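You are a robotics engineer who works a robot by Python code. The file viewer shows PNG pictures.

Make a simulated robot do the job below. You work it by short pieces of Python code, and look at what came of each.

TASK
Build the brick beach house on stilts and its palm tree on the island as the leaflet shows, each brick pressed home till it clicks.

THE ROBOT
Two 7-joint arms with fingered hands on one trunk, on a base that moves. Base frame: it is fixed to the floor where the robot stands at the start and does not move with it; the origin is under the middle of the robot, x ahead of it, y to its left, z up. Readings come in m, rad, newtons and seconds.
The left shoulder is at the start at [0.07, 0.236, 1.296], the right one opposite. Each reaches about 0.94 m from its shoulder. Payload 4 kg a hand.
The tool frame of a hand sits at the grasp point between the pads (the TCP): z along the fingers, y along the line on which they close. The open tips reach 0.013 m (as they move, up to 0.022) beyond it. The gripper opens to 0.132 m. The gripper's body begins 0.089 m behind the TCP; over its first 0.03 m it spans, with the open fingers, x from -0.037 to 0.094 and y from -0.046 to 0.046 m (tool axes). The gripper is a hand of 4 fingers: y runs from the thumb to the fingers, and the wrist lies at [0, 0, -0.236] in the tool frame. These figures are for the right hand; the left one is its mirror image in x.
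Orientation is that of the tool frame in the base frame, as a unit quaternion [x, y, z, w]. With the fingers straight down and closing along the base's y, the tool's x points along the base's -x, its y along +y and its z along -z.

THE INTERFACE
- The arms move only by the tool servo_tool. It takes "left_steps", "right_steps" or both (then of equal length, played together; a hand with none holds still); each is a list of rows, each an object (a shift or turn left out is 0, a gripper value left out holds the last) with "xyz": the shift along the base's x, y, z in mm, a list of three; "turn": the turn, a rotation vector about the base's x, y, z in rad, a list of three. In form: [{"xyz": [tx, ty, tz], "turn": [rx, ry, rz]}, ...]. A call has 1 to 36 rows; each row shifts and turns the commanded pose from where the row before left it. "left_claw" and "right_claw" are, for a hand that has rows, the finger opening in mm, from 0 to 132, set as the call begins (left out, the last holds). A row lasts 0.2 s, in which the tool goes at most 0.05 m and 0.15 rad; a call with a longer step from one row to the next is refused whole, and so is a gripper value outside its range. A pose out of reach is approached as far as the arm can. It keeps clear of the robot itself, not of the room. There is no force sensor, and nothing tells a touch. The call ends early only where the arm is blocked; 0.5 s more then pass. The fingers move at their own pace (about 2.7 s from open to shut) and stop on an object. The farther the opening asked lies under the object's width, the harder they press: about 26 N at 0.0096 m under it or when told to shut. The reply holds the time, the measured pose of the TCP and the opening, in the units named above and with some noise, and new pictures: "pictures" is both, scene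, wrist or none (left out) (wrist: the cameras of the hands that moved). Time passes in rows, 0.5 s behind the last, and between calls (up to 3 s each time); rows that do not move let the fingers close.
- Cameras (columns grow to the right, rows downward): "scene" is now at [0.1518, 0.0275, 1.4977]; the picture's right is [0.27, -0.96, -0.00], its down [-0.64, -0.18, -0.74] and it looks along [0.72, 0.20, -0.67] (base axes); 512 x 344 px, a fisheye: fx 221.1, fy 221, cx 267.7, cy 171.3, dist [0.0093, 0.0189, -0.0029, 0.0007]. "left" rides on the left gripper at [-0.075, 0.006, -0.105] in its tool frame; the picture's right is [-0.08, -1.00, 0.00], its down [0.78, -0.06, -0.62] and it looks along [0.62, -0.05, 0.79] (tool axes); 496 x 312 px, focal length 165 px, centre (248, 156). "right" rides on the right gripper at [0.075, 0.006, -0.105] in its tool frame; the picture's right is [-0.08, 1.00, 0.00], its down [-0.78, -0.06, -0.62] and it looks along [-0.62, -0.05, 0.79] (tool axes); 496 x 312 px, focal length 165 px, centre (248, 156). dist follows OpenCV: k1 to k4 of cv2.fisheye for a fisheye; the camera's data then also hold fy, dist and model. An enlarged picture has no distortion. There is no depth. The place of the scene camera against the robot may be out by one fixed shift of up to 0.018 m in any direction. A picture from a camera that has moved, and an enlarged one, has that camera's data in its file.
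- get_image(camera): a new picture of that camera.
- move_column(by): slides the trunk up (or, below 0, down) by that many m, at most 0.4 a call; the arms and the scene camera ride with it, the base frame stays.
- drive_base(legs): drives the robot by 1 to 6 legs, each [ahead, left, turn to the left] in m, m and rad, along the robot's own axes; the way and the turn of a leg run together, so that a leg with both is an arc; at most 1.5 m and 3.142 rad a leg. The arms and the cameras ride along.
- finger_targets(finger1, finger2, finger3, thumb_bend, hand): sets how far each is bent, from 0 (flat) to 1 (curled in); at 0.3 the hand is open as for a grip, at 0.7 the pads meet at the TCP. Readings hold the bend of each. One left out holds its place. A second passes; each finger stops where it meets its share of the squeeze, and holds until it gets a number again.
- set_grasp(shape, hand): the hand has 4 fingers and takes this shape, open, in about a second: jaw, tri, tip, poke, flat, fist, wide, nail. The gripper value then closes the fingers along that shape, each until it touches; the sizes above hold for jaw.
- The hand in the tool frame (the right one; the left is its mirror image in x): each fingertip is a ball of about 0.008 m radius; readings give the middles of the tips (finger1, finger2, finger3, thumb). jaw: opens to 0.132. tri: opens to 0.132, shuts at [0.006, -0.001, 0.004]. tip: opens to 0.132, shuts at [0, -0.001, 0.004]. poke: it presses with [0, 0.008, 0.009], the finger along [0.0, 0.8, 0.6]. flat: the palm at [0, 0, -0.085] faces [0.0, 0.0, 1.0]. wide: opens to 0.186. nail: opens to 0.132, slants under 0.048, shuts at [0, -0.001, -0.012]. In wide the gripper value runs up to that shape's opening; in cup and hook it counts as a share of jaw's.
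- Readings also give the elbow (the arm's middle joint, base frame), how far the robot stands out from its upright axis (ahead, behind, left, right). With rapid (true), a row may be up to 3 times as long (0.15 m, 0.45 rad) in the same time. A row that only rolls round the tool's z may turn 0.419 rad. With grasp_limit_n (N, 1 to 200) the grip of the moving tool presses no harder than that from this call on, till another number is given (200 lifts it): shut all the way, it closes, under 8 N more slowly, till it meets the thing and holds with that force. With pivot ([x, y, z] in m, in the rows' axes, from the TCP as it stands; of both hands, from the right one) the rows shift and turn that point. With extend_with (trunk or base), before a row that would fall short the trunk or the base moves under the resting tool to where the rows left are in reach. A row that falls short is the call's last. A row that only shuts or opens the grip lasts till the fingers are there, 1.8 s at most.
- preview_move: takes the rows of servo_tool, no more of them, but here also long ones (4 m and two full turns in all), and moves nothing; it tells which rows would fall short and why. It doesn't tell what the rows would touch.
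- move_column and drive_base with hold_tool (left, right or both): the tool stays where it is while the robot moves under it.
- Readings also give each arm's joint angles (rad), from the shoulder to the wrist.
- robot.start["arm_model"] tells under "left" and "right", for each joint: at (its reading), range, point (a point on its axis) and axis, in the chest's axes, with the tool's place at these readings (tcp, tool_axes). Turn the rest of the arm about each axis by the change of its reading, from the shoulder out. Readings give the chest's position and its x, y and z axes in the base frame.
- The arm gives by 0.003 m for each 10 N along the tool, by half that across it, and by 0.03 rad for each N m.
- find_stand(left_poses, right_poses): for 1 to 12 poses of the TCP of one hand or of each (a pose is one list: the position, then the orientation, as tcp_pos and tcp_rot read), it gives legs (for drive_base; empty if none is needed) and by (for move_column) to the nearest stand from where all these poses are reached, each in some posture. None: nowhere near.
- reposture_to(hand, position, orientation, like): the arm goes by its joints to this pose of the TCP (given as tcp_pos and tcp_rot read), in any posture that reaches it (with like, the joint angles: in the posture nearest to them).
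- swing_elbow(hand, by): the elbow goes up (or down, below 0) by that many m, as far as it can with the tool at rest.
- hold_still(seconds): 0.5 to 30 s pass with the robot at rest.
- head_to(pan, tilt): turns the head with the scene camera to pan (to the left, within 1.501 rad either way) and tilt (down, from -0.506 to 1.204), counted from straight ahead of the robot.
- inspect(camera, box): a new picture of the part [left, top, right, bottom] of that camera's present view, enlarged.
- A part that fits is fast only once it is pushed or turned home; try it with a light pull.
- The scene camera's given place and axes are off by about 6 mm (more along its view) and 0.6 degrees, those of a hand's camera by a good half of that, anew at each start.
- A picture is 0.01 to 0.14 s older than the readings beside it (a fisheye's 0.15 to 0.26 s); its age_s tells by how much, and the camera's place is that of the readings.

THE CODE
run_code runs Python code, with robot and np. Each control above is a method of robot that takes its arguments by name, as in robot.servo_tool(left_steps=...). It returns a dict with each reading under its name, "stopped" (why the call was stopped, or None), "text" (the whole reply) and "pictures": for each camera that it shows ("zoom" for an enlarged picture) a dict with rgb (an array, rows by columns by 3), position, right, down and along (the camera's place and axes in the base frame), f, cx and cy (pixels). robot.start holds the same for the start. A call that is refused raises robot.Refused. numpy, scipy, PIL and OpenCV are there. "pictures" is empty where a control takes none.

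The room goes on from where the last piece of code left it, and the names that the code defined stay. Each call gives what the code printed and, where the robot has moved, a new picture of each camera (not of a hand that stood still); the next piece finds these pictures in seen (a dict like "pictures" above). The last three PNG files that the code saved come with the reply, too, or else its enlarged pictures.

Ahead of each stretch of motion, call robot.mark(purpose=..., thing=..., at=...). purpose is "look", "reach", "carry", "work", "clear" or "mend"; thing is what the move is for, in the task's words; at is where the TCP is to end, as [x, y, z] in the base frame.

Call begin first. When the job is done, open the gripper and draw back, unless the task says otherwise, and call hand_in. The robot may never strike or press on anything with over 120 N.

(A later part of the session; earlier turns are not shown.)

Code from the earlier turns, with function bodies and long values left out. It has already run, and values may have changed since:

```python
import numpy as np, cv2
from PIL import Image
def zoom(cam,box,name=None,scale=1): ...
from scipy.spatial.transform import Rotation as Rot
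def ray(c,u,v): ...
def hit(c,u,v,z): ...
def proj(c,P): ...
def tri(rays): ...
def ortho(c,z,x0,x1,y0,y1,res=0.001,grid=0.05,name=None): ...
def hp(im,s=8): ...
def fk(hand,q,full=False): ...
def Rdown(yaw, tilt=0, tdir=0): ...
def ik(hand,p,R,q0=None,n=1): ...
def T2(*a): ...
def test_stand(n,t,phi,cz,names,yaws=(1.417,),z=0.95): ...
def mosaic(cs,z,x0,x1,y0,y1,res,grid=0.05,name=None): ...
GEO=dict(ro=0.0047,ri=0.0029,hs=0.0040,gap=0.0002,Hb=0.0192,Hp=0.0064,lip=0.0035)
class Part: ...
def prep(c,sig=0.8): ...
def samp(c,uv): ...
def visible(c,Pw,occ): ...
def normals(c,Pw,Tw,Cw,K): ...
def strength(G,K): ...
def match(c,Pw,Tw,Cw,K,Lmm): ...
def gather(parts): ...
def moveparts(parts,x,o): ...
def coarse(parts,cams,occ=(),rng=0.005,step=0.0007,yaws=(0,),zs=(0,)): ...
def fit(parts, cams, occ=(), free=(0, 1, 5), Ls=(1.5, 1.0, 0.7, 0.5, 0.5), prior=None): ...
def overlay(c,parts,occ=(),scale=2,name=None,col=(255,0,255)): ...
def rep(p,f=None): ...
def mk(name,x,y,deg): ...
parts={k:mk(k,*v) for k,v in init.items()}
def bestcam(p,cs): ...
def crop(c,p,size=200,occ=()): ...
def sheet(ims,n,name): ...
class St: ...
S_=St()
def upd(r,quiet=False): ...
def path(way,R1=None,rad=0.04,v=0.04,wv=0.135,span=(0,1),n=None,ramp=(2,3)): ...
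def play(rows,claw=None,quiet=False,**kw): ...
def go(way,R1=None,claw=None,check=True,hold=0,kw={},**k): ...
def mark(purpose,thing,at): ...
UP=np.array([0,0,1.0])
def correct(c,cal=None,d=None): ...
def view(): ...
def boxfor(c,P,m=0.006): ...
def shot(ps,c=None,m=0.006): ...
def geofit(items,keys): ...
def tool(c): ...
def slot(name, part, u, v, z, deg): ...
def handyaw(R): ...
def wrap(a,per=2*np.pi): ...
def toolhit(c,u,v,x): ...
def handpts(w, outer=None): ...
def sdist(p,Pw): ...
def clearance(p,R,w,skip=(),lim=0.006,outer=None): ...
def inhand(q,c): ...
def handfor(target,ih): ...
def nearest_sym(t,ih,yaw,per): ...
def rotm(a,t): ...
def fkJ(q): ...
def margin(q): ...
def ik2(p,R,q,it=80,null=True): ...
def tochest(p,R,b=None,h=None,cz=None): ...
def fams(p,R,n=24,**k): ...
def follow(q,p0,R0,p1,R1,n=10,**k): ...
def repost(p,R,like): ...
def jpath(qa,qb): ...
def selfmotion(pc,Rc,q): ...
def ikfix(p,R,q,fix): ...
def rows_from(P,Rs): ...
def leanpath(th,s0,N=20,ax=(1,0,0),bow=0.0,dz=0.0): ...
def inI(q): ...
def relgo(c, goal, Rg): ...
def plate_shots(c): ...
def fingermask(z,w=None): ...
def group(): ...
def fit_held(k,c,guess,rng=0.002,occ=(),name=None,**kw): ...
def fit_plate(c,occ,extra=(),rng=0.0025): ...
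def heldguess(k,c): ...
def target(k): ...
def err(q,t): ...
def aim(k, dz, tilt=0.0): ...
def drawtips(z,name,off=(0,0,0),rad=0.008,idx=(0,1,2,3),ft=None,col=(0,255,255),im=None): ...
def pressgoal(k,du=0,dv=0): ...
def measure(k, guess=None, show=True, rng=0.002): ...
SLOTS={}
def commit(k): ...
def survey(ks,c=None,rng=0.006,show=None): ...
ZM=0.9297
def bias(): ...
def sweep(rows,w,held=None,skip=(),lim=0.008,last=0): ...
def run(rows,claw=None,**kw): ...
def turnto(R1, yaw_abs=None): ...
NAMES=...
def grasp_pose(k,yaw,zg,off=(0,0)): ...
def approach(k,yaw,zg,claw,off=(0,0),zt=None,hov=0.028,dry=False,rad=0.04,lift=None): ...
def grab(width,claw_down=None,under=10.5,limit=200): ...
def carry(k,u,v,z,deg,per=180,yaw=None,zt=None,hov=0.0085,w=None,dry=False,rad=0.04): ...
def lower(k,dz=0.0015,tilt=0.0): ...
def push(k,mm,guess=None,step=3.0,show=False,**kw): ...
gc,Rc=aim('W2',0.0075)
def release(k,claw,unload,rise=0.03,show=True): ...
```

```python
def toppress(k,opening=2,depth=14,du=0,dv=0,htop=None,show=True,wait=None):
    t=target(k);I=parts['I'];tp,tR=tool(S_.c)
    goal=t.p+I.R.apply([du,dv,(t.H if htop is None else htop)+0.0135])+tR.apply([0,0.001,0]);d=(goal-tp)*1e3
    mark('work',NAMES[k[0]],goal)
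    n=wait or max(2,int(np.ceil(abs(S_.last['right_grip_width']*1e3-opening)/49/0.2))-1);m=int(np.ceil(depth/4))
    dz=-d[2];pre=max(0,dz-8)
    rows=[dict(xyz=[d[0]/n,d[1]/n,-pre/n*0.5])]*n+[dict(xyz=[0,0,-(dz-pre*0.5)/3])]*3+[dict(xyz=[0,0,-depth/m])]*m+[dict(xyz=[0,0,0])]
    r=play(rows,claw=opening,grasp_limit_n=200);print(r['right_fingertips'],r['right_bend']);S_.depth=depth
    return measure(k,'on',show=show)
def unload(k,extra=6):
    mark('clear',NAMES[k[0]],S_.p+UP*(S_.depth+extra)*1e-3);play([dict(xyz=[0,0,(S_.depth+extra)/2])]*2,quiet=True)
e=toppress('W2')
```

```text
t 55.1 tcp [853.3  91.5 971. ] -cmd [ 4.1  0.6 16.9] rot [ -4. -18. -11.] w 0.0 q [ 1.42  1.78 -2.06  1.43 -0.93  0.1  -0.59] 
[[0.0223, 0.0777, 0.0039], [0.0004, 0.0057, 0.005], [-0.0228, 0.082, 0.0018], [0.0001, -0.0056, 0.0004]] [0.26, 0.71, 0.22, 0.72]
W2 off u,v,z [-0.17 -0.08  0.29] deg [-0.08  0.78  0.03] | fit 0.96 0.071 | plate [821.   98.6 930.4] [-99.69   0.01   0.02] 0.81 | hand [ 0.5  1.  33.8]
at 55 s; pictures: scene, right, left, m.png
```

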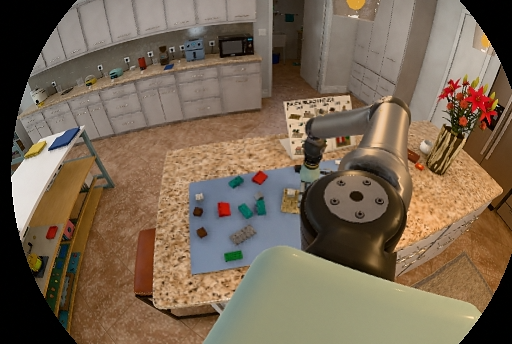

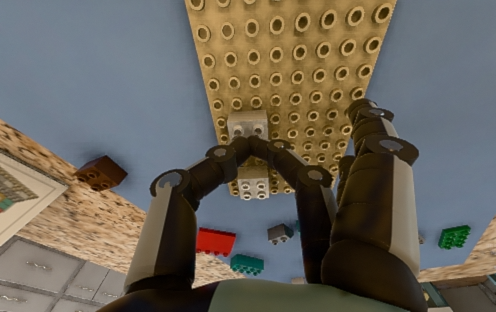

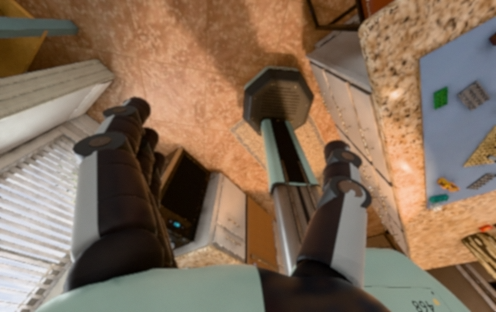

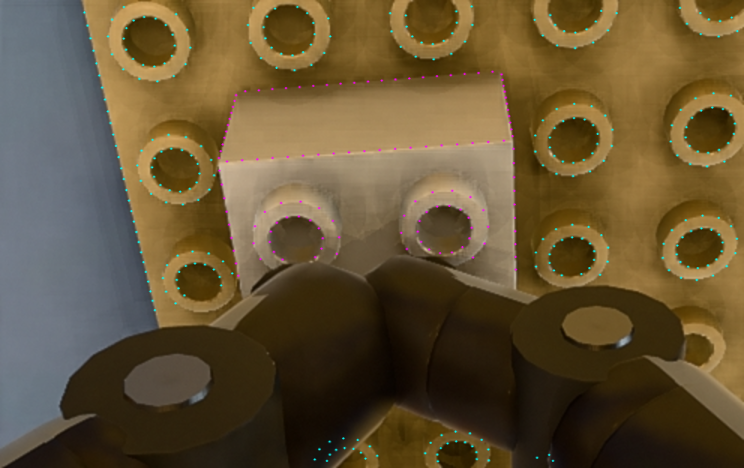

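```python
unload('W2',20);e=measure('W2','seat')
assert e[0][2]<0.2
commit('W2')
approach('W1',100,0.0165,48,zt=ZM+0.085)
grab(31.6,46)
```

```text
W2 off u,v,z [-0.11 -0.1   0.28] deg [-0.08  0.6   0.02] | fit 0.95 0.067 | plate [820.   97.4 929.7] [-99.71   0.02  -0.03] 0.86 | hand [ 0.  -1.5 53.2]
Traceback (most recent call last):
  File "code58", line 3, in <module>
    assert e[0][2]<0.2
           ^^^^^^^^^^^
AssertionError
at 57 s; pictures: scene, right, left, m.png
```

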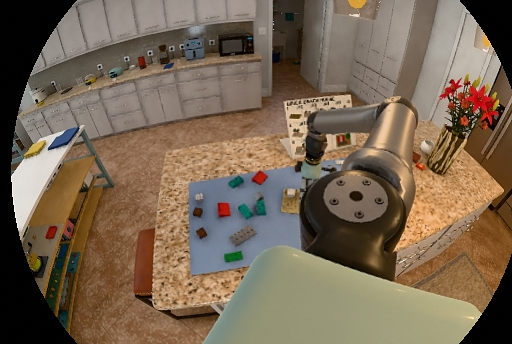

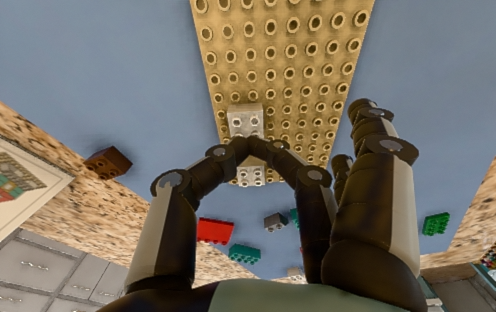

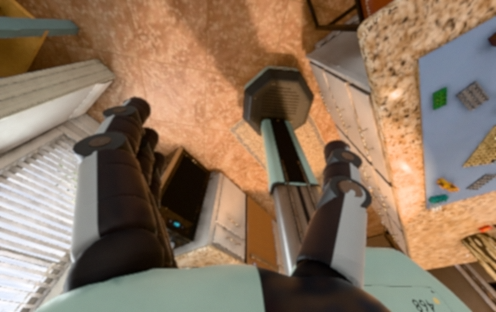

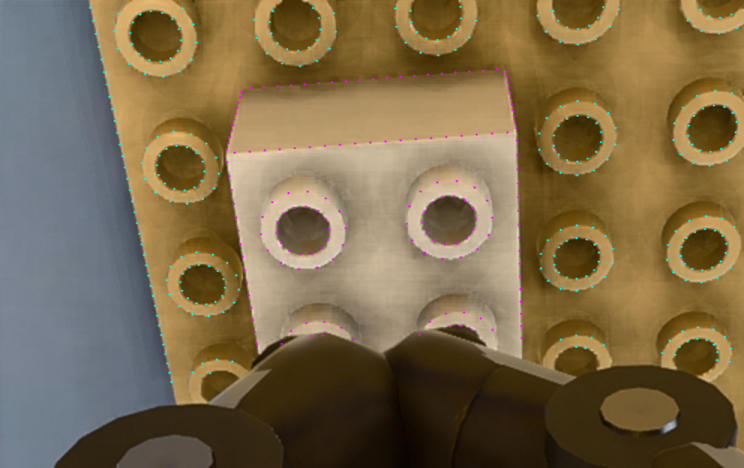

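```python
def gap(k,c=None,name=None,m=0.014):
    c=c or view();sl=SLOTS.get(k,S_.slot);t=slot(k,parts[k],*sl);G=[g for g in group() if g.name!=k]
    z=fingermask(shot([t],c,m));zp=fingermask(plate_shots(c));Gc=[g.copy() for g in G]
    fit(Gc,[zp,z],[t],free=range(6),prior=[.003,.003,.003,.005,.005,.01],Ls=(1.5,0.8,0.5,0.4))
    fit(Gc,[z],[t],free=(0,1),prior=[.0002]*6,Ls=(0.4,))
    I0=parts['I'];parts['I']=Gc[0]
    try:
        t=slot(k,parts[k],*sl);a=t.copy();fa=fit([a],[z],Gc,free=(2,),Ls=(1.5,0.8,0.5,0.4));b=a.copy();fb=fit([b],[z],Gc,free=(2,3,4),Ls=(0.8,0.5,0.4),prior=[1,1,1,.05,.05,1])
        ea,eb=err(a,t),err(b,t)
    finally: parts['I']=I0
    hx,hy=t.nx*8,t.ny*8;cs=(b.w(np.array([[x,y,0] for x in(-hx,hx) for y in(-hy,hy)])*1e-3)-t.p)@Gc[0].R.apply(UP)*1e3
    print(k,'gap %.2f'%ea[0][2],'| with lean %.2f'%eb[0][2],np.round(eb[1][:2],2),'corners',np.round(cs,2),'inl',fb['inl'],'n',fb['n'])
    if name: overlay(z,[b],Gc,name=name)
    return ea[0][2],cs
gap('W2');gap('W3');
```

```text
W2 gap 0.01 | with lean 0.44 [0.22 0.45] corners [0.25 0.5  0.37 0.62] inl 0.97 n 164
W3 gap 0.02 | with lean 0.05 [0.22 0.08] corners [ 0.01  0.13 -0.03  0.09] inl 0.96 n 191
at 57 s; pictures: 237_zoom.png, 239_zoom.png, 240_zoom.png
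```

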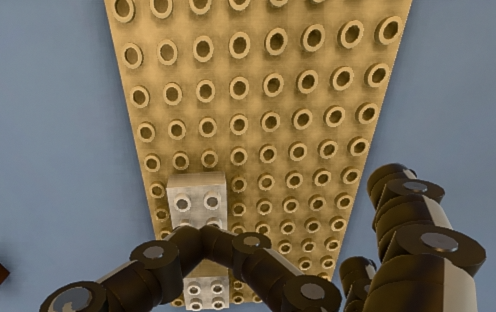

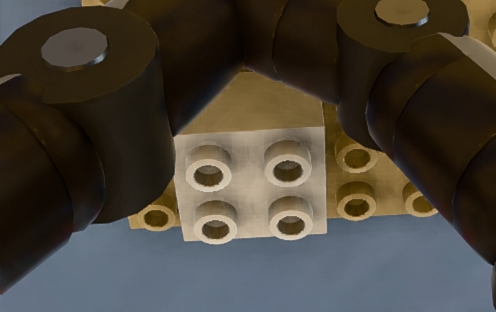

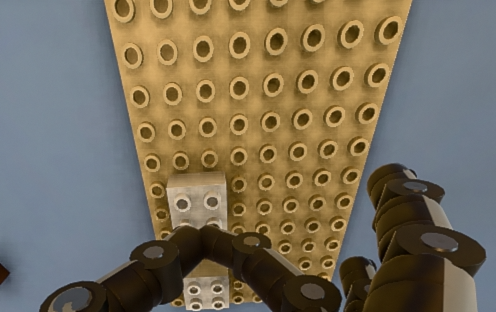

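```python
commit('W2')
approach('W1',100,0.0165,48,zt=ZM+0.085)
grab(31.6,46)
```

```text
yaw -259.2 rows 14 at grasp {} way {}
t 60.5 tcp [ 711.9 -264.1  971.7] -cmd [ 2.7  0.5 -0.6] rot [-2.  1. -2.] w 0.0474 q [ 1.4   2.31 -2.37  1.21 -0.71  0.39 -1.61] 
W1 [ 710.92 -263.44  930.41] ypr deg [10.68  0.    0.  ] {'n': 226, 'inl': np.float64(1.0), 'rms': 0.07, 'sd': array([0.06, 0.2 , 0.35, 4.53])}
fix [ -1.1   0.7 -25.2] {} {}
t 63.1 tcp [ 710.6 -263.   950. ] -cmd [2.5 0.9 2.9] rot [-3.  2.  0.] w 0.0291 q [ 1.47  2.29 -2.44  1.17 -0.69  0.38 -1.61] 
[[0.0225, 0.0915, -0.0029], [0.0004, 0.0199, 0.0042], [-0.023, 0.0914, -0.0033], [0.0006, -0.0222, 0.0036]] [0.13, 0.63, 0.13, 0.61]
held [ 0.8 -0.8 17.8] [-90.1   0.2   0.4] 0.99 0.061
at 63 s; pictures: scene, right, l1.png, g.png
```

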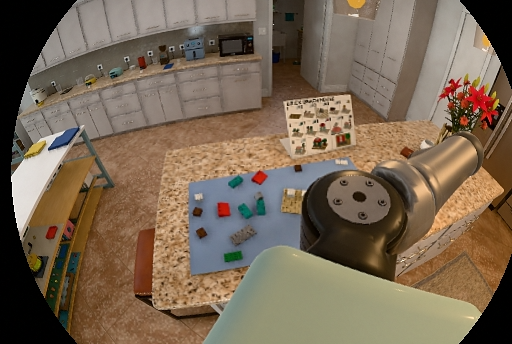

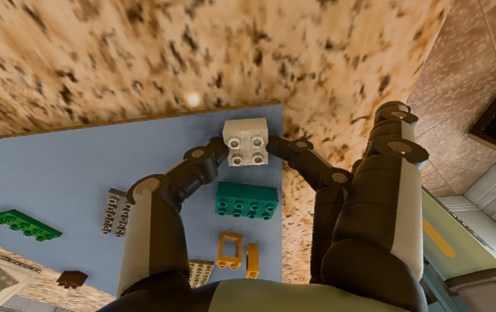

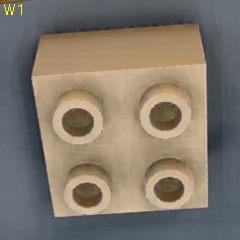

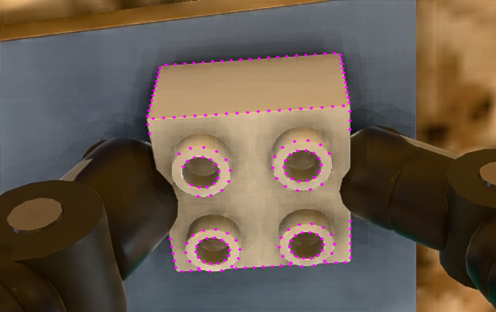

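```python
survey(['T4','Y1','Y2'])
def carry(k,u,v,z,deg,per=180,yaw=None,zt=None,hov=0.0085,w=None,dry=False,rad=0.04,long=None,v_=0.04):
    yaw=parts['I'].yaw+np.pi if yaw is None else np.radians(yaw)
    e=(Rdown(0)*S_.ih[1]).as_euler('ZYX');ih=(S_.ih[0],Rdown(0).inv()*Rot.from_euler('z',e[0]))
    deg=min([deg+per*j for j in range(int(360/per))],key=lambda d:abs(wrap(handyaw(handfor(slot(k,parts[k],u,v,z,d),ih)[1])-yaw)))
    S_.slot=(u,v,z,deg);hp,hR=handfor(target(k),ih);S_.b=bias();gc=hp-np.array([0.0015,0.0015,0.003])
    zt=max(zt or 0,ZM+0.075,gc[2]+0.035);RR=hR
    if long is not None:
        rv=(hR*S_.R.inv()).as_rotvec();RR=rv if np.sign(rv[2])==long else rv*(1-2*np.pi/np.linalg.norm(rv))
    rows=path([np.r_[S_.p[:2],zt],np.r_[gc[:2],zt],gc+UP*hov],RR,span=(0.12,0.85),rad=rad,v=v_,ramp=(2,4))+[dict(xyz=[0,0,0])]*3
    w=w or S_.last['right_grip_width']
    sw=sweep(rows,w,k,last=6);print('yaw',round(np.degrees(wrap(handyaw(hR))),1),'rows',len(rows),'at seat',clearance(hp,hR,w,[k]),'way',sw)
    if dry: print(robot.preview_move(right_steps=rows[:36])['text'].split('\n')[0]);return
    if any(v[0]<2 for v in sw.values()): raise RuntimeError('tight')
    mark('carry',NAMES[k[0]],hp);run(rows)
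    return measure(k)
carry('W1',6,2,GEO['Hp'],0,per=90,zt=ZM+0.095);
gap('W2');Image.fromarray(S_.im[::2,::2]).save('m.png')
```

```text
T4 [ 703.79 -185.99  929.9 ] ypr deg [-3.57  0.    0.  ] {'n': 380, 'inl': np.float64(0.92), 'rms': 0.105, 'sd': array([0.06, 0.27, 0.19, 3.27])}
Y1 [679.36 -48.   929.44] ypr deg [-90.15   0.     0.  ] {'n': 206, 'inl': np.float64(0.78), 'rms': 0.14, 'sd': array([0.2 , 1.41, 0.43, 6.77])}
Y2 [716.69 -87.62 929.64] ypr deg [-14.11   0.     0.  ] {'n': 198, 'inl': np.float64(0.99), 'rms': 0.096, 'sd': array([0.07, 0.76, 0.27, 8.85])}
yaw 80.4 rows 19 at seat {'f2/I': 2.3, 'th/I': 2.0} way {}
t 67.2 tcp [787.7 103.3 961.3] -cmd [1.3 1.1 1.8] rot [ 4. -2. -1.] w 0.0289 q [ 1.35  1.88 -2.04  1.7  -0.89 -0.02 -0.49] 
W1 off u,v,z [ 0.91 -0.71  6.86] deg [0.19 0.55 0.07] | fit 0.99 0.062 | plate [819.2  98.4 930.1] [-99.69   0.    -0.01] 0.88 | hand [ 0.8 -0.8 18. ]
W2 gap 0.03 | with lean 0.04 [ 0.05 -0.02] corners [0.03 0.02 0.06 0.04] inl 0.92 n 212
at 67 s; pictures: scene, right, m.png
```

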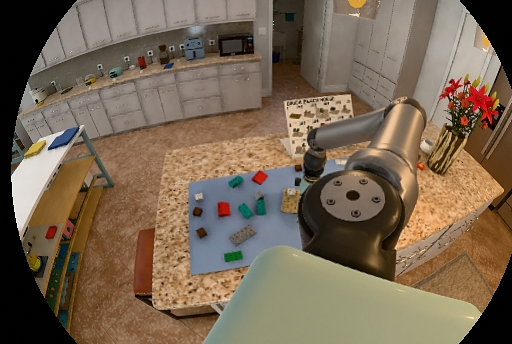

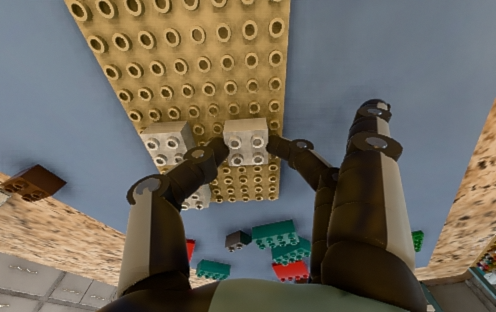

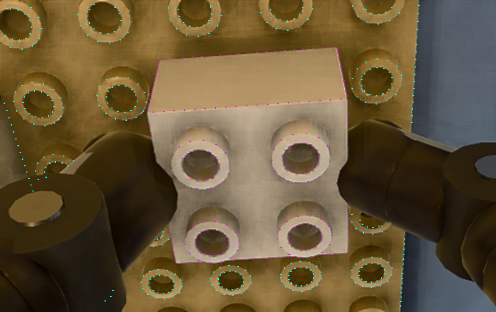

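```python
def lower(k,dz=0.002,tilt=0.0,hold=2):
    gc,Rc=aim(k,dz,tilt);mark('work',NAMES[k[0]],gc+bias())
    h=S_.p[2]-gc[2];rv=(Rc*S_.R.inv()).as_rotvec();d=(gc-S_.p)*1e3;h*=1e3
    first=max(0,h-4.5);n=max(2,int(np.ceil(first/3)))
    rows=[dict(xyz=[d[0]/2,d[1]/2,-first/n],turn=list(map(float,rv/2)))]*2+[dict(xyz=[0,0,-first/n])]*(n-2)+[dict(xyz=[0,0,-(h-first)/3])]*3+[dict(xyz=[0,0,0])]*hold
    play(rows)
    return measure(k,show=False)
def engaged(e): return e[0][2]<3.95 and np.abs(e[0][:2]).max()<0.55 and abs(e[1][2])<1.0
def small(): Image.fromarray(cv2.resize(S_.im,None,fx=0.5,fy=0.5,interpolation=cv2.INTER_AREA)).save('m.png')
e=lower('W1')
if engaged(e): e=push('W1',11)
small()
```

```text
t 68.7 tcp [788.6 103.8 957.4] -cmd [1.4 0.8 2.8] rot [ 4. -2. -0.] w 0.0288 q [ 1.35  1.87 -2.05  1.7  -0.88 -0.02 -0.48] 
W1 off u,v,z [-0.15 -0.    3.2 ] deg [ 0.3 -0.7 -0. ] | fit 0.99 0.067 | plate [820.7  98.5 930.7] [-99.84   0.06   0.05] 0.89 | hand [ 1.2 -0.8 17.8]
t 70.0 tcp [786.8 103.4 953.2] -cmd [-0.4  0.4  9.6] rot [ 3. -5. -0.] w 0.0303 q [ 1.34  1.85 -2.06  1.68 -0.85 -0.01 -0.48] 
[[0.0225, 0.0839, 0.0015], [0.0004, 0.0199, 0.0042], [-0.0234, 0.0868, -0.001], [0.0004, -0.0217, 0.0016]] [0.18, 0.63, 0.16, 0.61]
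W1 off u,v,z [-0.15 -0.03 -0.14] deg [-0.1   0.17  0.03] | fit 0.95 0.06 | plate [820.4  97.2 930.6] [-99.77  -0.01   0.04] 0.88 | hand [ 1.  -1.  16.1]
at 70 s; pictures: scene, right, m.png
```

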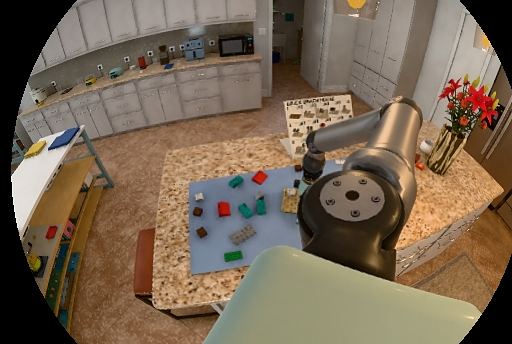

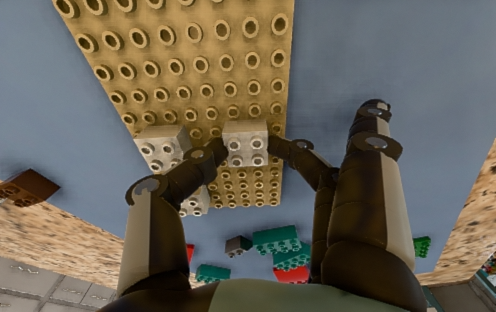

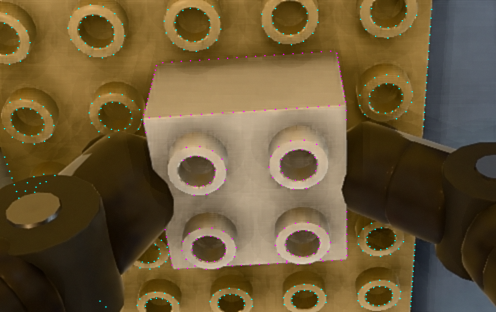

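```python
e=release('W1',42,8,0.028,show=False);g_=gap('W1');small()
commit('W1')
for y in (109,19): approach('W4',y,0.016,48,dry=True)
```

```text
t 73.0 tcp [789. 105. 981.] -cmd [1.8 2.  1.4] rot [ 2. -3.  1.] w 0.0418 q [ 1.36  1.91 -1.97  1.73 -0.96 -0.02 -0.49] 
W1 off u,v,z [-0.05 -0.02 -0.03] deg [-0.09  0.14  0.05] | fit 0.98 0.071 | plate [820.8  97.6 930.3] [-99.78  -0.01   0.05] 0.87 | hand [ 2.3 -0.3 43.9]
W1 gap 0.02 | with lean 0.09 [0.08 0.11] corners [0.04 0.1  0.08 0.14] inl 0.98 n 227
yaw -251.4 rows 15 at grasp {} way {}
every row is in reach
yaw 18.6 rows 15 at grasp {} way {}
every row is in reach
at 73 s; pictures: scene, right, m.png
```

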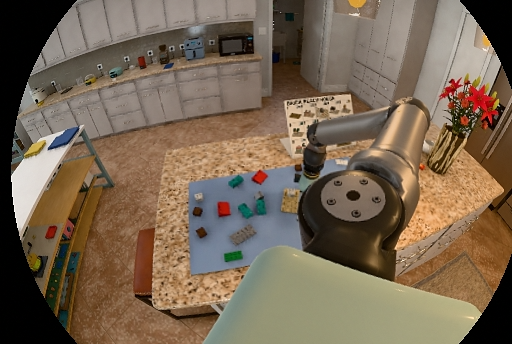

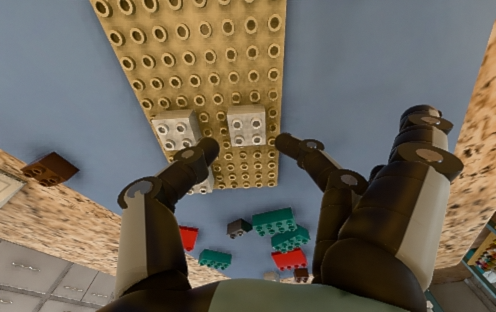

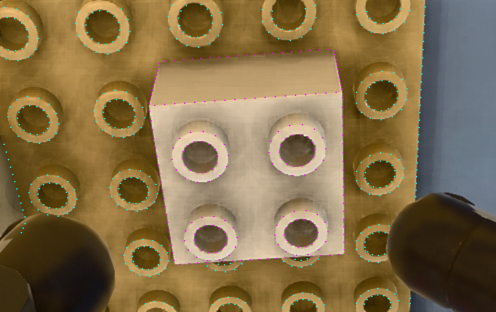

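```python
def handpts(w,outer=None):
    ty=np.array([20.5,36.5,74]);t=w*500+7.5;I=lambda a:np.interp(t,ty,a)
    f2=[(0,t,I([3.5,5.8,5]),8),(0,I([37,50,72.4]),I([-11,-13.6,-17]),9),(0,I([48,55.5,60]),I([-45,-47.7,-50.6]),10),(0,30,-95,11)]
    th=[(0,-t-2,3.0,8.8),(0,I([-33,-48.7,-73]),-16,9.5),(0,I([-54,-60,-59]),I([-45,-51,-50]),12),(0,-25,-95,14)]
    A=np.array([(102.5,-12.5,8),(92,-29,9),(68,-55,10),(30,-95,11)]);B=np.array([(90.5,-2,8),(81,-21,9),(61,-50,10),(30,-95,11)]);C=np.array([(77,4,8),(74,-17.5,9),(60,-50.5,10),(30,-95,11)])
    o=np.interp(w,[0.029,0.055],[1,0]) if outer is None else outer
    O=lambda o:A+(B-A)*o if o<=1 else B+(C-B)*(o-1)
    o1,o3=o if isinstance(o,tuple) else (o,o)
    ch={'f2':f2,'th':th,'f1':[(22.5,*a) for a in O(o1)],'f3':[(-22.5,*a) for a in O(o3)],'palm':[(-20,0,-110,25),(75,0,-110,22)]}
    out={}
    for k,v in ch.items():
        v=np.array(v,float);out[k]=np.vstack([np.linspace(v[i],v[i+1],8) for i in range(len(v)-1)])*1e-3
    return out
approach('W4',19,0.016,48)
grab(31.6,46)
```

```text
yaw 18.6 rows 15 at grasp {} way {}
t 76.6 tcp [840.9 561.5 971.6] -cmd [ 4.4  2.9 -1.3] rot [-2. -0. -4.] w 0.0469 q [ 1.35  0.48 -2.06  0.3  -1.16  0.48  0.77] 
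W4 [834.91 554.82 929.72] ypr deg [18.68  0.    0.  ] {'n': 230, 'inl': np.float64(1.0), 'rms': 0.068, 'sd': array([0.17, 0.06, 0.33, 4.35])}
fix [ -6.5  -6.  -25.2] {} {}
t 80.1 tcp [831.6 553.7 948.1] -cmd [1.6 1.1 0.4] rot [-4. -1. -6.] w 0.0279 q [ 1.33  0.57 -1.96  0.48 -1.12  0.35  0.83] 
[[0.0232, 0.0908, -0.0035], [-0.0003, 0.0211, 0.0049], [-0.0231, 0.0905, -0.0033], [-0.0005, -0.0216, 0.003]] [0.12, 0.63, 0.12, 0.62]
held [-3.3 -0.7 17.1] [ 0.3  1.2 -0.8] 1.0 0.073
at 80 s; pictures: scene, right, l1.png, g.png
```

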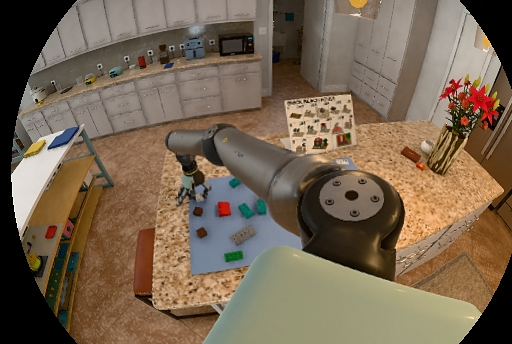

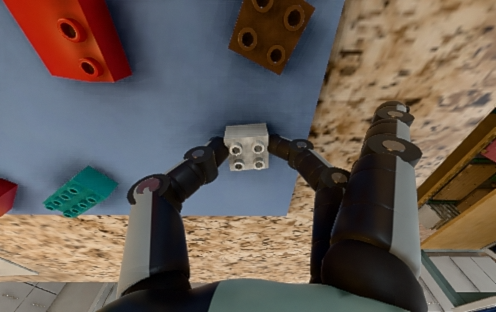

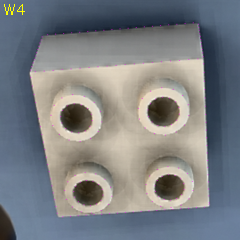

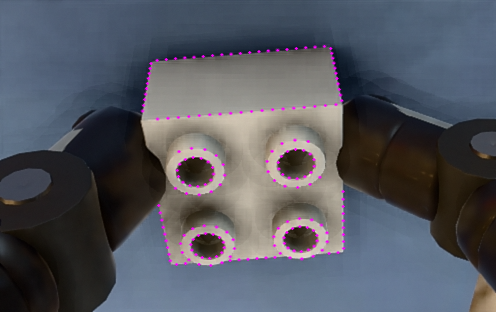

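```python
survey(['B3','T1'])
carry('W4',2,2,GEO['Hp'],0,per=90,zt=ZM+0.08)
e=lower('W4');small()
```

```text
B3 [757.86 545.79 929.41] ypr deg [-10.73   0.     0.  ] {'n': 149, 'inl': np.float64(1.0), 'rms': 0.103, 'sd': array([0.06, 0.08, 0.4 , 5.2 ])}
T1 [934.23 398.98 929.14] ypr deg [-43.23   0.     0.  ] {'n': 425, 'inl': np.float64(0.93), 'rms': 0.093, 'sd': array([0.38, 0.32, 0.23, 1.87])}
yaw 80.0 rows 18 at seat {'f2/I': 1.2, 'th/I': 1.1} way {}
t 84.5 tcp [796.9 162.6 959.8] -cmd [-0.5  1.2  0.6] rot [-1. -0. -3.] w 0.0281 q [ 1.4   1.75 -2.03  1.67 -0.94 -0.03 -0.37] 
W4 off u,v,z [ 0.21 -0.2   5.98] deg [ 1.04 -1.08 -0.02] | fit 1.0 0.066 | plate [818.7  98.1 930.3] [-99.76  -0.05   0.11] 0.95 | hand [-3.5 -0.8 17.3]
t 86.0 tcp [797.2 162.2 956.8] -cmd [-0.4  0.6  1.5] rot [-0. -2. -4.] w 0.0281 q [ 1.4   1.74 -2.04  1.67 -0.93 -0.03 -0.37] 
W4 off u,v,z [-0.07  0.03  3.38] deg [ 1.19 -0.82 -0.08] | fit 0.99 0.068 | plate [819.7  98.4 930.3] [-99.64  -0.04   0.11] 0.95 | hand [-3.5 -0.9 17.2]
at 86 s; pictures: scene, right, m.png
```

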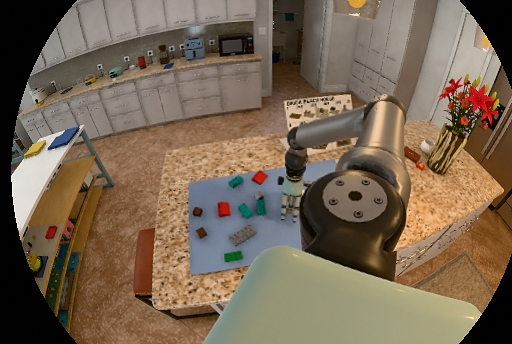

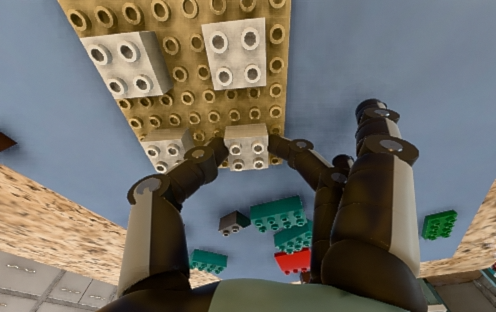

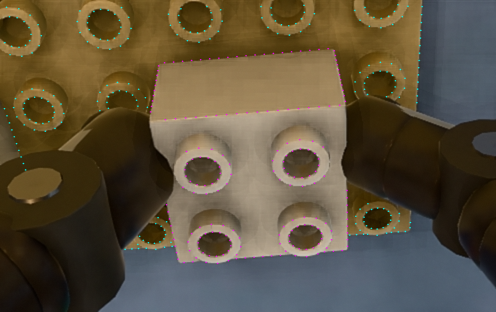

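```python
e=push('W4',12);small()
```

```text
t 87.3 tcp [797.9 162.7 953.4] -cmd [ 0.3  1.1 10.1] rot [-0. -8. -2.] w 0.0292 q [ 1.38  1.73 -2.05  1.65 -0.9  -0.03 -0.36] 
[[0.0229, 0.0826, 0.0019], [0.0011, 0.0209, 0.0046], [-0.0229, 0.0781, 0.0024], [-0.0004, -0.0217, 0.002]] [0.21, 0.63, 0.26, 0.61]
W4 off u,v,z [-0.08  0.02  0.2 ] deg [ 0.68  0.2  -0.02] | fit 1.0 0.077 | plate [819.7  98.5 929.2] [-99.75  -0.05   0.06] 0.96 | hand [-3.6 -0.6 15.8]
at 87 s; pictures: scene, right, m.png
```

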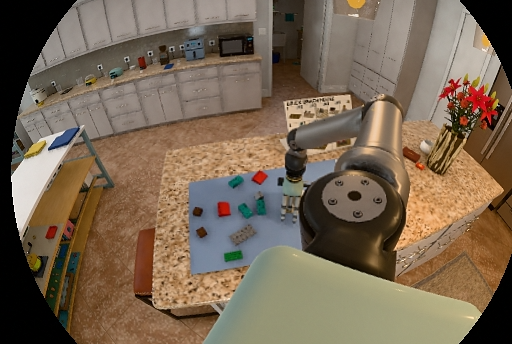

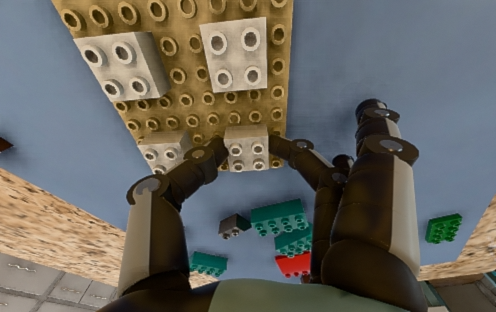

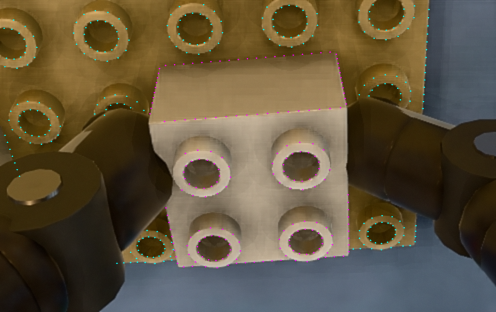

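```python
e=release('W4',42,8,0.026,show=False);g_=gap('W4')
if g_[0]>0.1 or g_[1].max()>0.3:
    e=toppress('W4',opening=4,depth=10,show=False);gap('W4');unload('W4',8)
small()
survey(['S','T3','T2'],show='l1.png');
```

```text
t 90.1 tcp [798.4 161.2 979.8] -cmd [ 0.8 -0.4  2.5] rot [ 2. -1. -2.] w 0.0418 q [ 1.4   1.78 -1.96  1.7  -1.   -0.04 -0.38] 
W4 off u,v,z [0.09 0.   0.36] deg [0.71 0.02 0.  ] | fit 0.97 0.078 | plate [820.2  98.2 929.7] [-99.67  -0.02   0.07] 0.93 | hand [-4.3  0.8 42.1]
W4 gap 0.21 | with lean 0.30 [0.68 0.13] corners [0.45 0.07 0.52 0.14] inl 0.98 n 224
t 92.6 tcp [795.8 167.6 968.7] -cmd [-0.9  1.4 11.2] rot [ -1. -10.  -2.] w 0.0116 q [ 1.37  1.75 -1.98  1.68 -0.96 -0.04 -0.36] 
[[0.0229, 0.0949, -0.0062], [0.0008, 0.0109, 0.0049], [-0.0232, 0.0935, -0.0058], [-0.0001, -0.0161, 0.0024]] [0.08, 0.69, 0.1, 0.66]
W4 off u,v,z [-0.15 -0.02  0.02] deg [-0.17  0.31 -0.09] | fit 0.96 0.085 | plate [819.8  98.4 931.1] [-99.84  -0.05   0.03] 0.92 | hand [ 0.8 -2.7 31.6]
W4 gap 0.07 | with lean 0.15 [0.05 0.1 ] corners [0.13 0.11 0.19 0.16] inl 0.93 n 145
S [850.35 296.95 929.43] ypr deg [114.71   0.     0.  ] {'n': 194, 'inl': np.float64(0.88), 'rms': 0.111, 'sd': array([0.36, 0.82, 0.57, 6.9 ])}
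T3 [789.26 284.07 929.85] ypr deg [6.94 0.   0.  ] {'n': 411, 'inl': np.float64(0.95), 'rms': 0.117, 'sd': array([0.05, 0.36, 0.25, 3.25])}
T2 [770.54 347.98 929.75] ypr deg [36.26  0.    0.  ] {'n': 367, 'inl': np.float64(0.71), 'rms': 0.107, 'sd': array([0.07, 0.81, 0.41, 4.02])}
at 94 s; pictures: scene, right, m.png, l1.png
```

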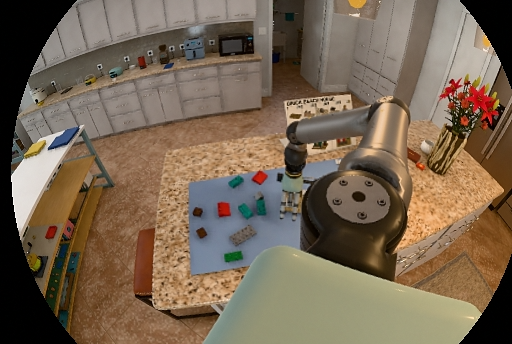

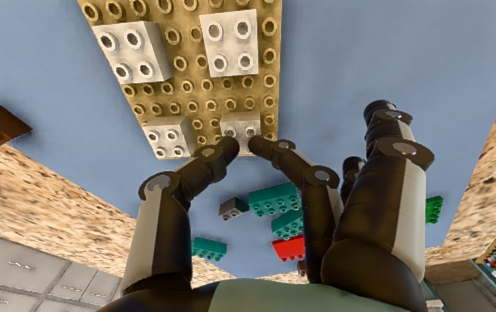

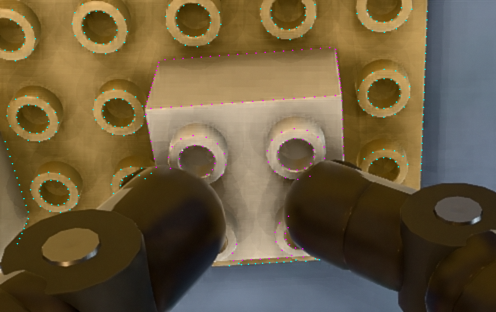

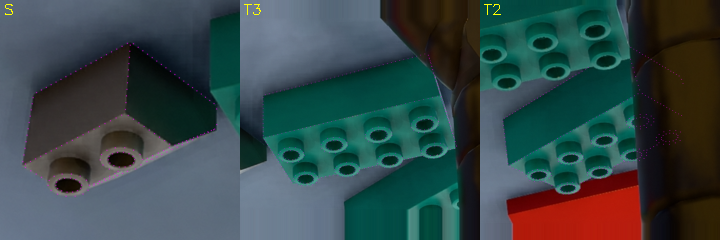

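```python
commit('W4')
g,Rg=grasp_pose('S',np.radians(-65),0.016,(-0.007,0))
for w in (0.030,0.040): print(w,clearance(g,Rg,w,[],outer=1))
for h in (0.022,0.024,0.026):
    for s in (0.003,0.004,0.005,0.006,0.007):
        g,Rg=grasp_pose('S',np.radians(-65),h,(-0.007,0));print(h,s,clearance(g+Rg.apply([0,s,0]),Rg,0.042,[],outer=1))
approach('S',-65,0.016,42,off=(-0.007,0),dry=True)
```

```text
0.03 {'f2/S': -0.3, 'th/S': -1.1, 'th/T3': -3.2, 'f3/R1': -7.4}
0.04 {'f2/S': 4.7, 'th/S': 3.9, 'th/T3': -7.3, 'f3/R1': -7.4}
0.022 0.003 {'th/S': 1.9, 'th/T3': -2.8, 'f3/R1': -2.8}
0.022 0.004 {'th/S': 0.9, 'th/T3': -1.9, 'f3/R1': -3.1}
0.022 0.005 {'th/S': -0.1, 'th/T3': -1.2, 'f3/R1': -3.5}
0.022 0.006 {'th/S': -1.1, 'th/T3': -0.4, 'f3/R1': -4.3}
0.022 0.007 {'th/S': -2.1, 'th/T3': 0.4, 'f3/R1': -5.0}
0.024 0.003 {'th/S': 1.9, 'th/T3': -1.9, 'f3/R1': -1.4}
0.024 0.004 {'th/S': 0.9, 'th/T3': -1.1, 'f3/R1': -2.2}
0.024 0.005 {'th/S': -0.1, 'th/T3': -0.3, 'f3/R1': -2.9}
0.024 0.006 {'th/S': -1.1, 'th/T3': 0.6, 'f3/R1': -3.6}
0.024 0.007 {'th/S': -2.1, 'th/T3': 1.4, 'f3/R1': -4.2}
0.026 0.003 {'th/S': 2.4, 'th/T3': -0.9, 'f3/R1': -0.5}
0.026 0.004 {'th/S': 1.4, 'th/T3': -0.1, 'f3/R1': -1.2}
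0.026 0.005 {'th/S': 0.5, 'th/T3': 0.8, 'f3/R1': -1.8}
0.026 0.006 {'th/S': -0.4, 'th/T3': 1.6, 'f3/R1': -2.3}
0.026 0.007 {'th/S': -1.3, 'th/T3': 2.4, 'f3/R1': -2.7}
yaw -65.3 rows 23 at grasp {'th/T3': -7.6, 'f3/R1': -3.1} way {}
every row is in reach
at 94 s; pictures: scene
```

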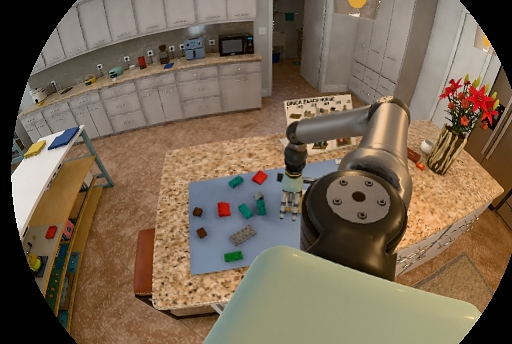

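```python
S_.tau=0.0
def grasp_pose(k,yaw,zg,off=(0,0)):
    p=parts[k];y=yaw+wrap(p.yaw-yaw,np.pi/2);Rg=Rdown(y)*Rot.from_rotvec([-S_.tau,0,0])
    return p.p+Rot.from_euler('z',p.yaw).apply([off[0],off[1],zg-0.004])+Rg.apply([0,0.001,-0.004]),Rg
for tau in (3,5,7):
    S_.tau=np.radians(tau);g,Rg=grasp_pose('S',np.radians(-65),0.0165,(-0.007,0))
    print(tau,[clearance(g,Rg,w,[],outer=o) for w,o in ((0.04,0.3),(0.03,1),(0.03,2))])
    for h,s in ((0.026,0.005),(0.028,0.005),(0.028,0.006),(0.030,0.006)):
        g,Rg=grasp_pose('S',np.radians(-65),h,(-0.007,0));print('   ',h,s,clearance(g+Rdown(handyaw(Rg)).apply([0,s,0]),Rg,0.042,[],outer=0.3))
```

```text
3 [{'f2/S': 4.7, 'th/S': 3.9, 'th/T3': -8.3, 'f3/R1': -0.2}, {'f2/S': -0.3, 'th/S': -1.1, 'th/T3': -4.3, 'f3/R1': -2.4}, {'f2/S': -0.3, 'th/S': -1.1, 'th/T3': -4.3, 'f3/R1': -4.5}]
    0.026 0.005 {'th/S': 0.0, 'th/T3': -0.2}
    0.028 0.005 {'th/S': 0.7, 'th/T3': 1.0}
    0.028 0.006 {'th/S': -0.2, 'th/T3': 1.7}
    0.03 0.006 {'th/S': 1.0, 'th/T3': 2.7}
5 [{'f2/S': 4.7, 'th/S': 3.9, 'th/T3': -8.6, 'f3/R1': 3.3}, {'f2/S': -0.4, 'th/S': -1.1, 'th/T3': -5.2, 'f3/R1': 0.7}, {'f2/S': -0.4, 'th/S': -1.1, 'th/T3': -5.2, 'f3/R1': -1.9}]
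    0.026 0.005 {'th/S': -0.1, 'th/T3': -0.8}
    0.028 0.005 {'th/S': 0.3, 'th/T3': 0.2}
    0.028 0.006 {'th/S': -0.7, 'th/T3': 1.0}
    0.03 0.006 {'th/S': 0.3, 'th/T3': 2.2}
7 [{'f2/S': 4.6, 'th/S': 3.8, 'th/T3': -8.7}, {'f2/S': -0.5, 'th/S': -1.1, 'th/T3': -5.9, 'f3/R1': 3.7}, {'f2/S': -0.5, 'th/S': -1.1, 'th/T3': -5.9, 'f3/R1': 0.7}]
    0.026 0.005 {'th/S': -0.2, 'th/T3': -1.6}
    0.028 0.005 {'th/S': -0.1, 'th/T3': -0.4}
    0.028 0.006 {'th/S': -1.1, 'th/T3': 0.5}
    0.03 0.006 {'th/S': -0.3, 'th/T3': 1.5}
at 94 s; pictures: none, as the robot has not moved
```

```python
S_.tau=np.radians(6)
approach('S',-65,0.0165,42,off=(-0.007,0),hov=0.032)
survey(['T3','R1'],S_.c)
g,Rg=grasp_pose('S',np.radians(-65),0.028,(-0.007,0));ydir=Rdown(handyaw(Rg)).apply([0,1,0]);g=g+ydir*0.005
print(clearance(g,Rg,0.042,[],outer=0.3))
gc,Rc=relgo(S_.c,g,Rg);print((gc-S_.p)*1e3)
play(path([np.r_[gc[:2],gc[2]+0.014],gc],Rc,v=0.007,span=(0,0.5),rad=0.004,ramp=(1,1))+[dict(xyz=[0,0,0])])
c=survey(['S','T3']);tp,tR=tool(c);print(clearance(tp,tR,0.042,[],outer=0.3),(tp-g)*1e3,S_.last['right_fingertips'])
z=shot([parts['S']],c,0.035);Image.fromarray(z['rgb']).save('l1.png')
```

```text
yaw -65.3 rows 23 at grasp {'th/T3': -9.6} way {}
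t 99.8 tcp [855.1 293.5 977.9] -cmd [1.5 2.5 1.4] rot [-3.  3. -3.] w 0.0411 q [ 1.42  1.47 -1.94  1.49 -0.98 -0.05  2.29] 
S [848.23 296.44 929.41] ypr deg [114.79   0.     0.  ] {'n': 178, 'inl': np.float64(0.97), 'rms': 0.127, 'sd': array([0.12, 0.23, 0.46, 7.11])}
T3 [787.34 284.34 929.62] ypr deg [6.98 0.   0.  ] {'n': 433, 'inl': np.float64(0.95), 'rms': 0.105, 'sd': array([0.07, 0.12, 0.21, 2.27])}
R1 [963.66 292.8  929.05] ypr deg [-121.99    0.      0.  ] {'n': 238, 'inl': np.float64(0.8), 'rms': 0.113, 'sd': array([0.53, 0.16, 0.49, 3.3 ])}
{'th/S': 0.1, 'th/T3': -0.2}
[  2.1548  -1.8607 -20.2802]
t 101.0 tcp [855.5 288.9 957. ] -cmd [-0.3 -0.2  0.8] rot [-12.   1.  -3.] w 0.0411 q [ 1.37  1.44 -1.96  1.46 -0.9  -0.04  2.3 ] 
S [847.52 295.98 929.43] ypr deg [114.71   0.     0.  ] {'n': 173, 'inl': np.float64(0.96), 'rms': 0.102, 'sd': array([0.12, 0.22, 0.39, 7.01])}
T3 [784.19 283.69 929.64] ypr deg [6.05 0.   0.  ] {'n': 412, 'inl': np.float64(0.91), 'rms': 0.104, 'sd': array([0.08, 0.13, 0.19, 2.46])}
{'th/S': 1.6, 'th/T3': 0.3} [-1.6607 -2.6241 -1.231 ] [[0.0232, 0.1033, -0.0121], [-0.0001, 0.0278, 0.0045], [-0.0227, 0.1027, -0.0118], [-0.0005, -0.0298, 0.0038]]
at 101 s; pictures: scene, right, l1.png
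```

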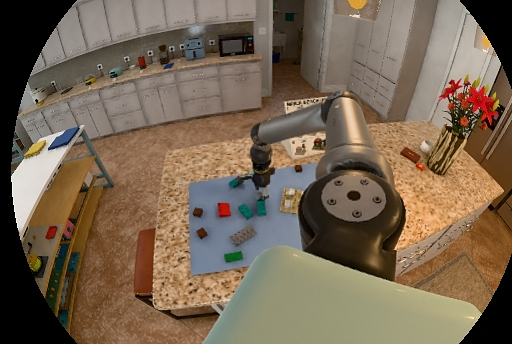

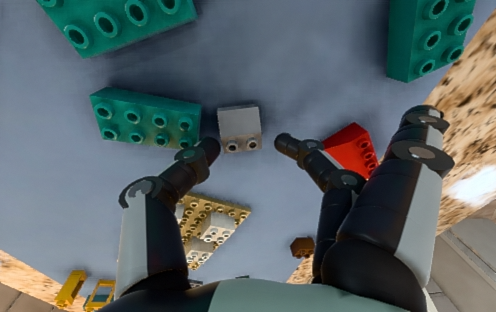

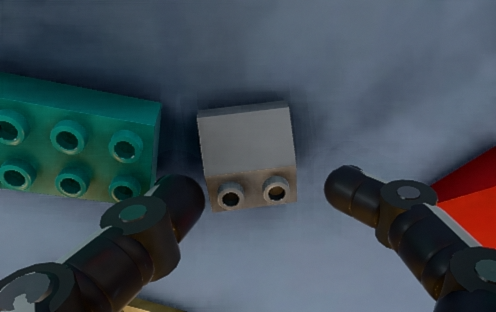

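```python
g,Rg=grasp_pose('S',np.radians(-65),0.026,(-0.006,0));gc,Rc=relgo(c,g-ydir*0.001,Rg)
mark('work','teal brick beside the grey slope',g)
d=(gc-S_.p)*1e3;print(d)
play([dict(xyz=list(d/3))]*3,claw=54)
c=survey(['S','T3'],rng=0.014);S_.c=c
g,Rg=grasp_pose('S',np.radians(-65),0.0165,(-0.006,0));print(clearance(g,Rg,0.041,[],outer=0.3))
z=shot([parts['S']],c,0.035);Image.fromarray(z['rgb']).save('l1.png')
```

```text
[-4.9257  0.5592 -0.7445]
t 102.0 tcp [851.5 291.6 957.7] -cmd [0.7 1.9 2.2] rot [-10.  -0.  -5.] w 0.0527 q [ 1.37  1.45 -1.96  1.48 -0.91 -0.05  2.3 ] 
S [847.06 296.96 929.19] ypr deg [114.8   0.    0. ] {'n': 172, 'inl': np.float64(0.95), 'rms': 0.112, 'sd': array([0.13, 0.23, 0.4 , 7.22])}
T3 [774.98 284.3  929.56] ypr deg [3.25 0.   0.  ] {'n': 396, 'inl': np.float64(0.92), 'rms': 0.1, 'sd': array([0.09, 0.14, 0.2 , 2.55])}
{'f2/S': 5.1, 'th/S': 4.4, 'th/T3': -0.7, 'f3/R1': 5.4}
at 102 s; pictures: scene, right, l1.png
```

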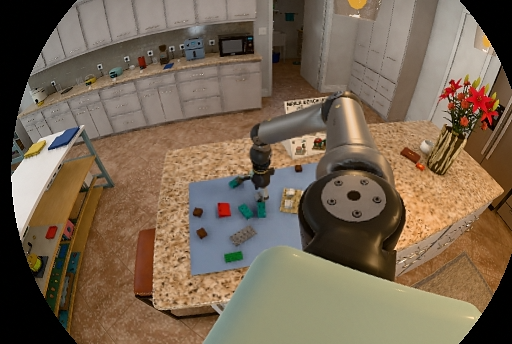

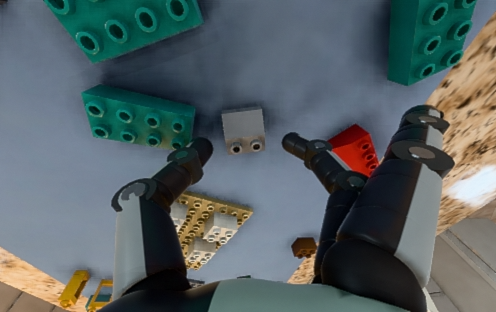

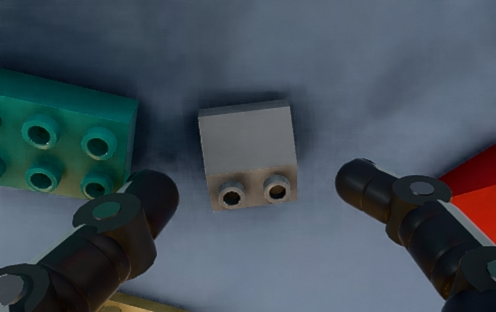

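```python
S_.g=('S',np.radians(-65),0.0155,(-0.006,0),40)
grab(31.6,40)
def carry(k,u,v,z,deg,per=180,yaw=None,zt=None,hov=0.0095,w=None,dry=False,rad=0.04,long=None,v_=0.04,side=(0,0),ok=()):
    yaw=parts['I'].yaw+np.pi if yaw is None else np.radians(yaw)
    tp,tR=tool(S_.c);ih=(S_.ih[0],tR.inv()*Rot.from_euler('z',parts[k].yaw))
    deg=min([deg+per*j for j in range(int(360/per))],key=lambda d:abs(wrap(handyaw(handfor(slot(k,parts[k],u,v,z,d),ih)[1])-yaw)))
    S_.slot=(u,v,z,deg);hp,hR=handfor(target(k),ih);S_.b=bias();gc=hp-np.array([0.0005,0.0012,0.0015])+parts['I'].R.apply([side[0],side[1],0])
    cR=hR*tR.inv()*S_.R if False else hR
    zt=max(zt or 0,ZM+0.075,gc[2]+hov+0.025);RR=cR
    if long is not None:
        rv=(cR*S_.R.inv()).as_rotvec();RR=rv if np.sign(rv[2])==long else rv*(1-2*np.pi/np.linalg.norm(rv))
    rows=path([np.r_[S_.p[:2],zt],np.r_[gc[:2],zt],gc+UP*hov],RR,span=(0.12,0.85),rad=rad,v=v_,ramp=(2,4))+[dict(xyz=[0,0,0])]*3
    w=w or S_.last['right_grip_width']
    sw=sweep(rows,w,k,last=6);print('yaw',round(np.degrees(wrap(handyaw(hR))),1),'rows',len(rows),'at seat',clearance(hp,hR,w,[k]),'way',sw)
    if dry: print(robot.preview_move(right_steps=rows[:36])['text'].split('\n')[0]);return
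    if any(v[0]<2 and n_ not in ok for n_,v in sw.items()): raise RuntimeError('tight')
    mark('carry',NAMES[k[0]],hp);run(rows)
    return measure(k)
carry('S',8,2,GEO['Hp'],0,per=360,zt=ZM+0.085,hov=0.012,side=(0.003,0),dry=True)
```

```text
fix [ -0.3  -0.2 -12.1] {'th/T3': -1.0} {'th/T3': 2.5, 'f3/R1': 2.3}
t 104.6 tcp [849.6 289.4 944.7] -cmd [-0.9 -0.   1.3] rot [-11.   3.   2.] w 0.0281 q [ 1.34  1.43 -1.97  1.46 -0.87 -0.04  2.3 ] 
[[0.0227, 0.0942, -0.0048], [0.0, 0.0185, 0.0043], [-0.0225, 0.0924, -0.0044], [0.0002, -0.0244, 0.003]] [0.1, 0.64, 0.12, 0.6]
held [ 6.3 -3.7 15.6] [178.4  -0.1   4. ] 0.91 0.105
yaw 81.7 rows 28 at seat {'f2/W1': 5.2, 'f2/I': 2.2, 'th/W1': 1.6, 'th/I': -2.5} way {}
every row is in reach
at 105 s; pictures: scene, right, g.png
```

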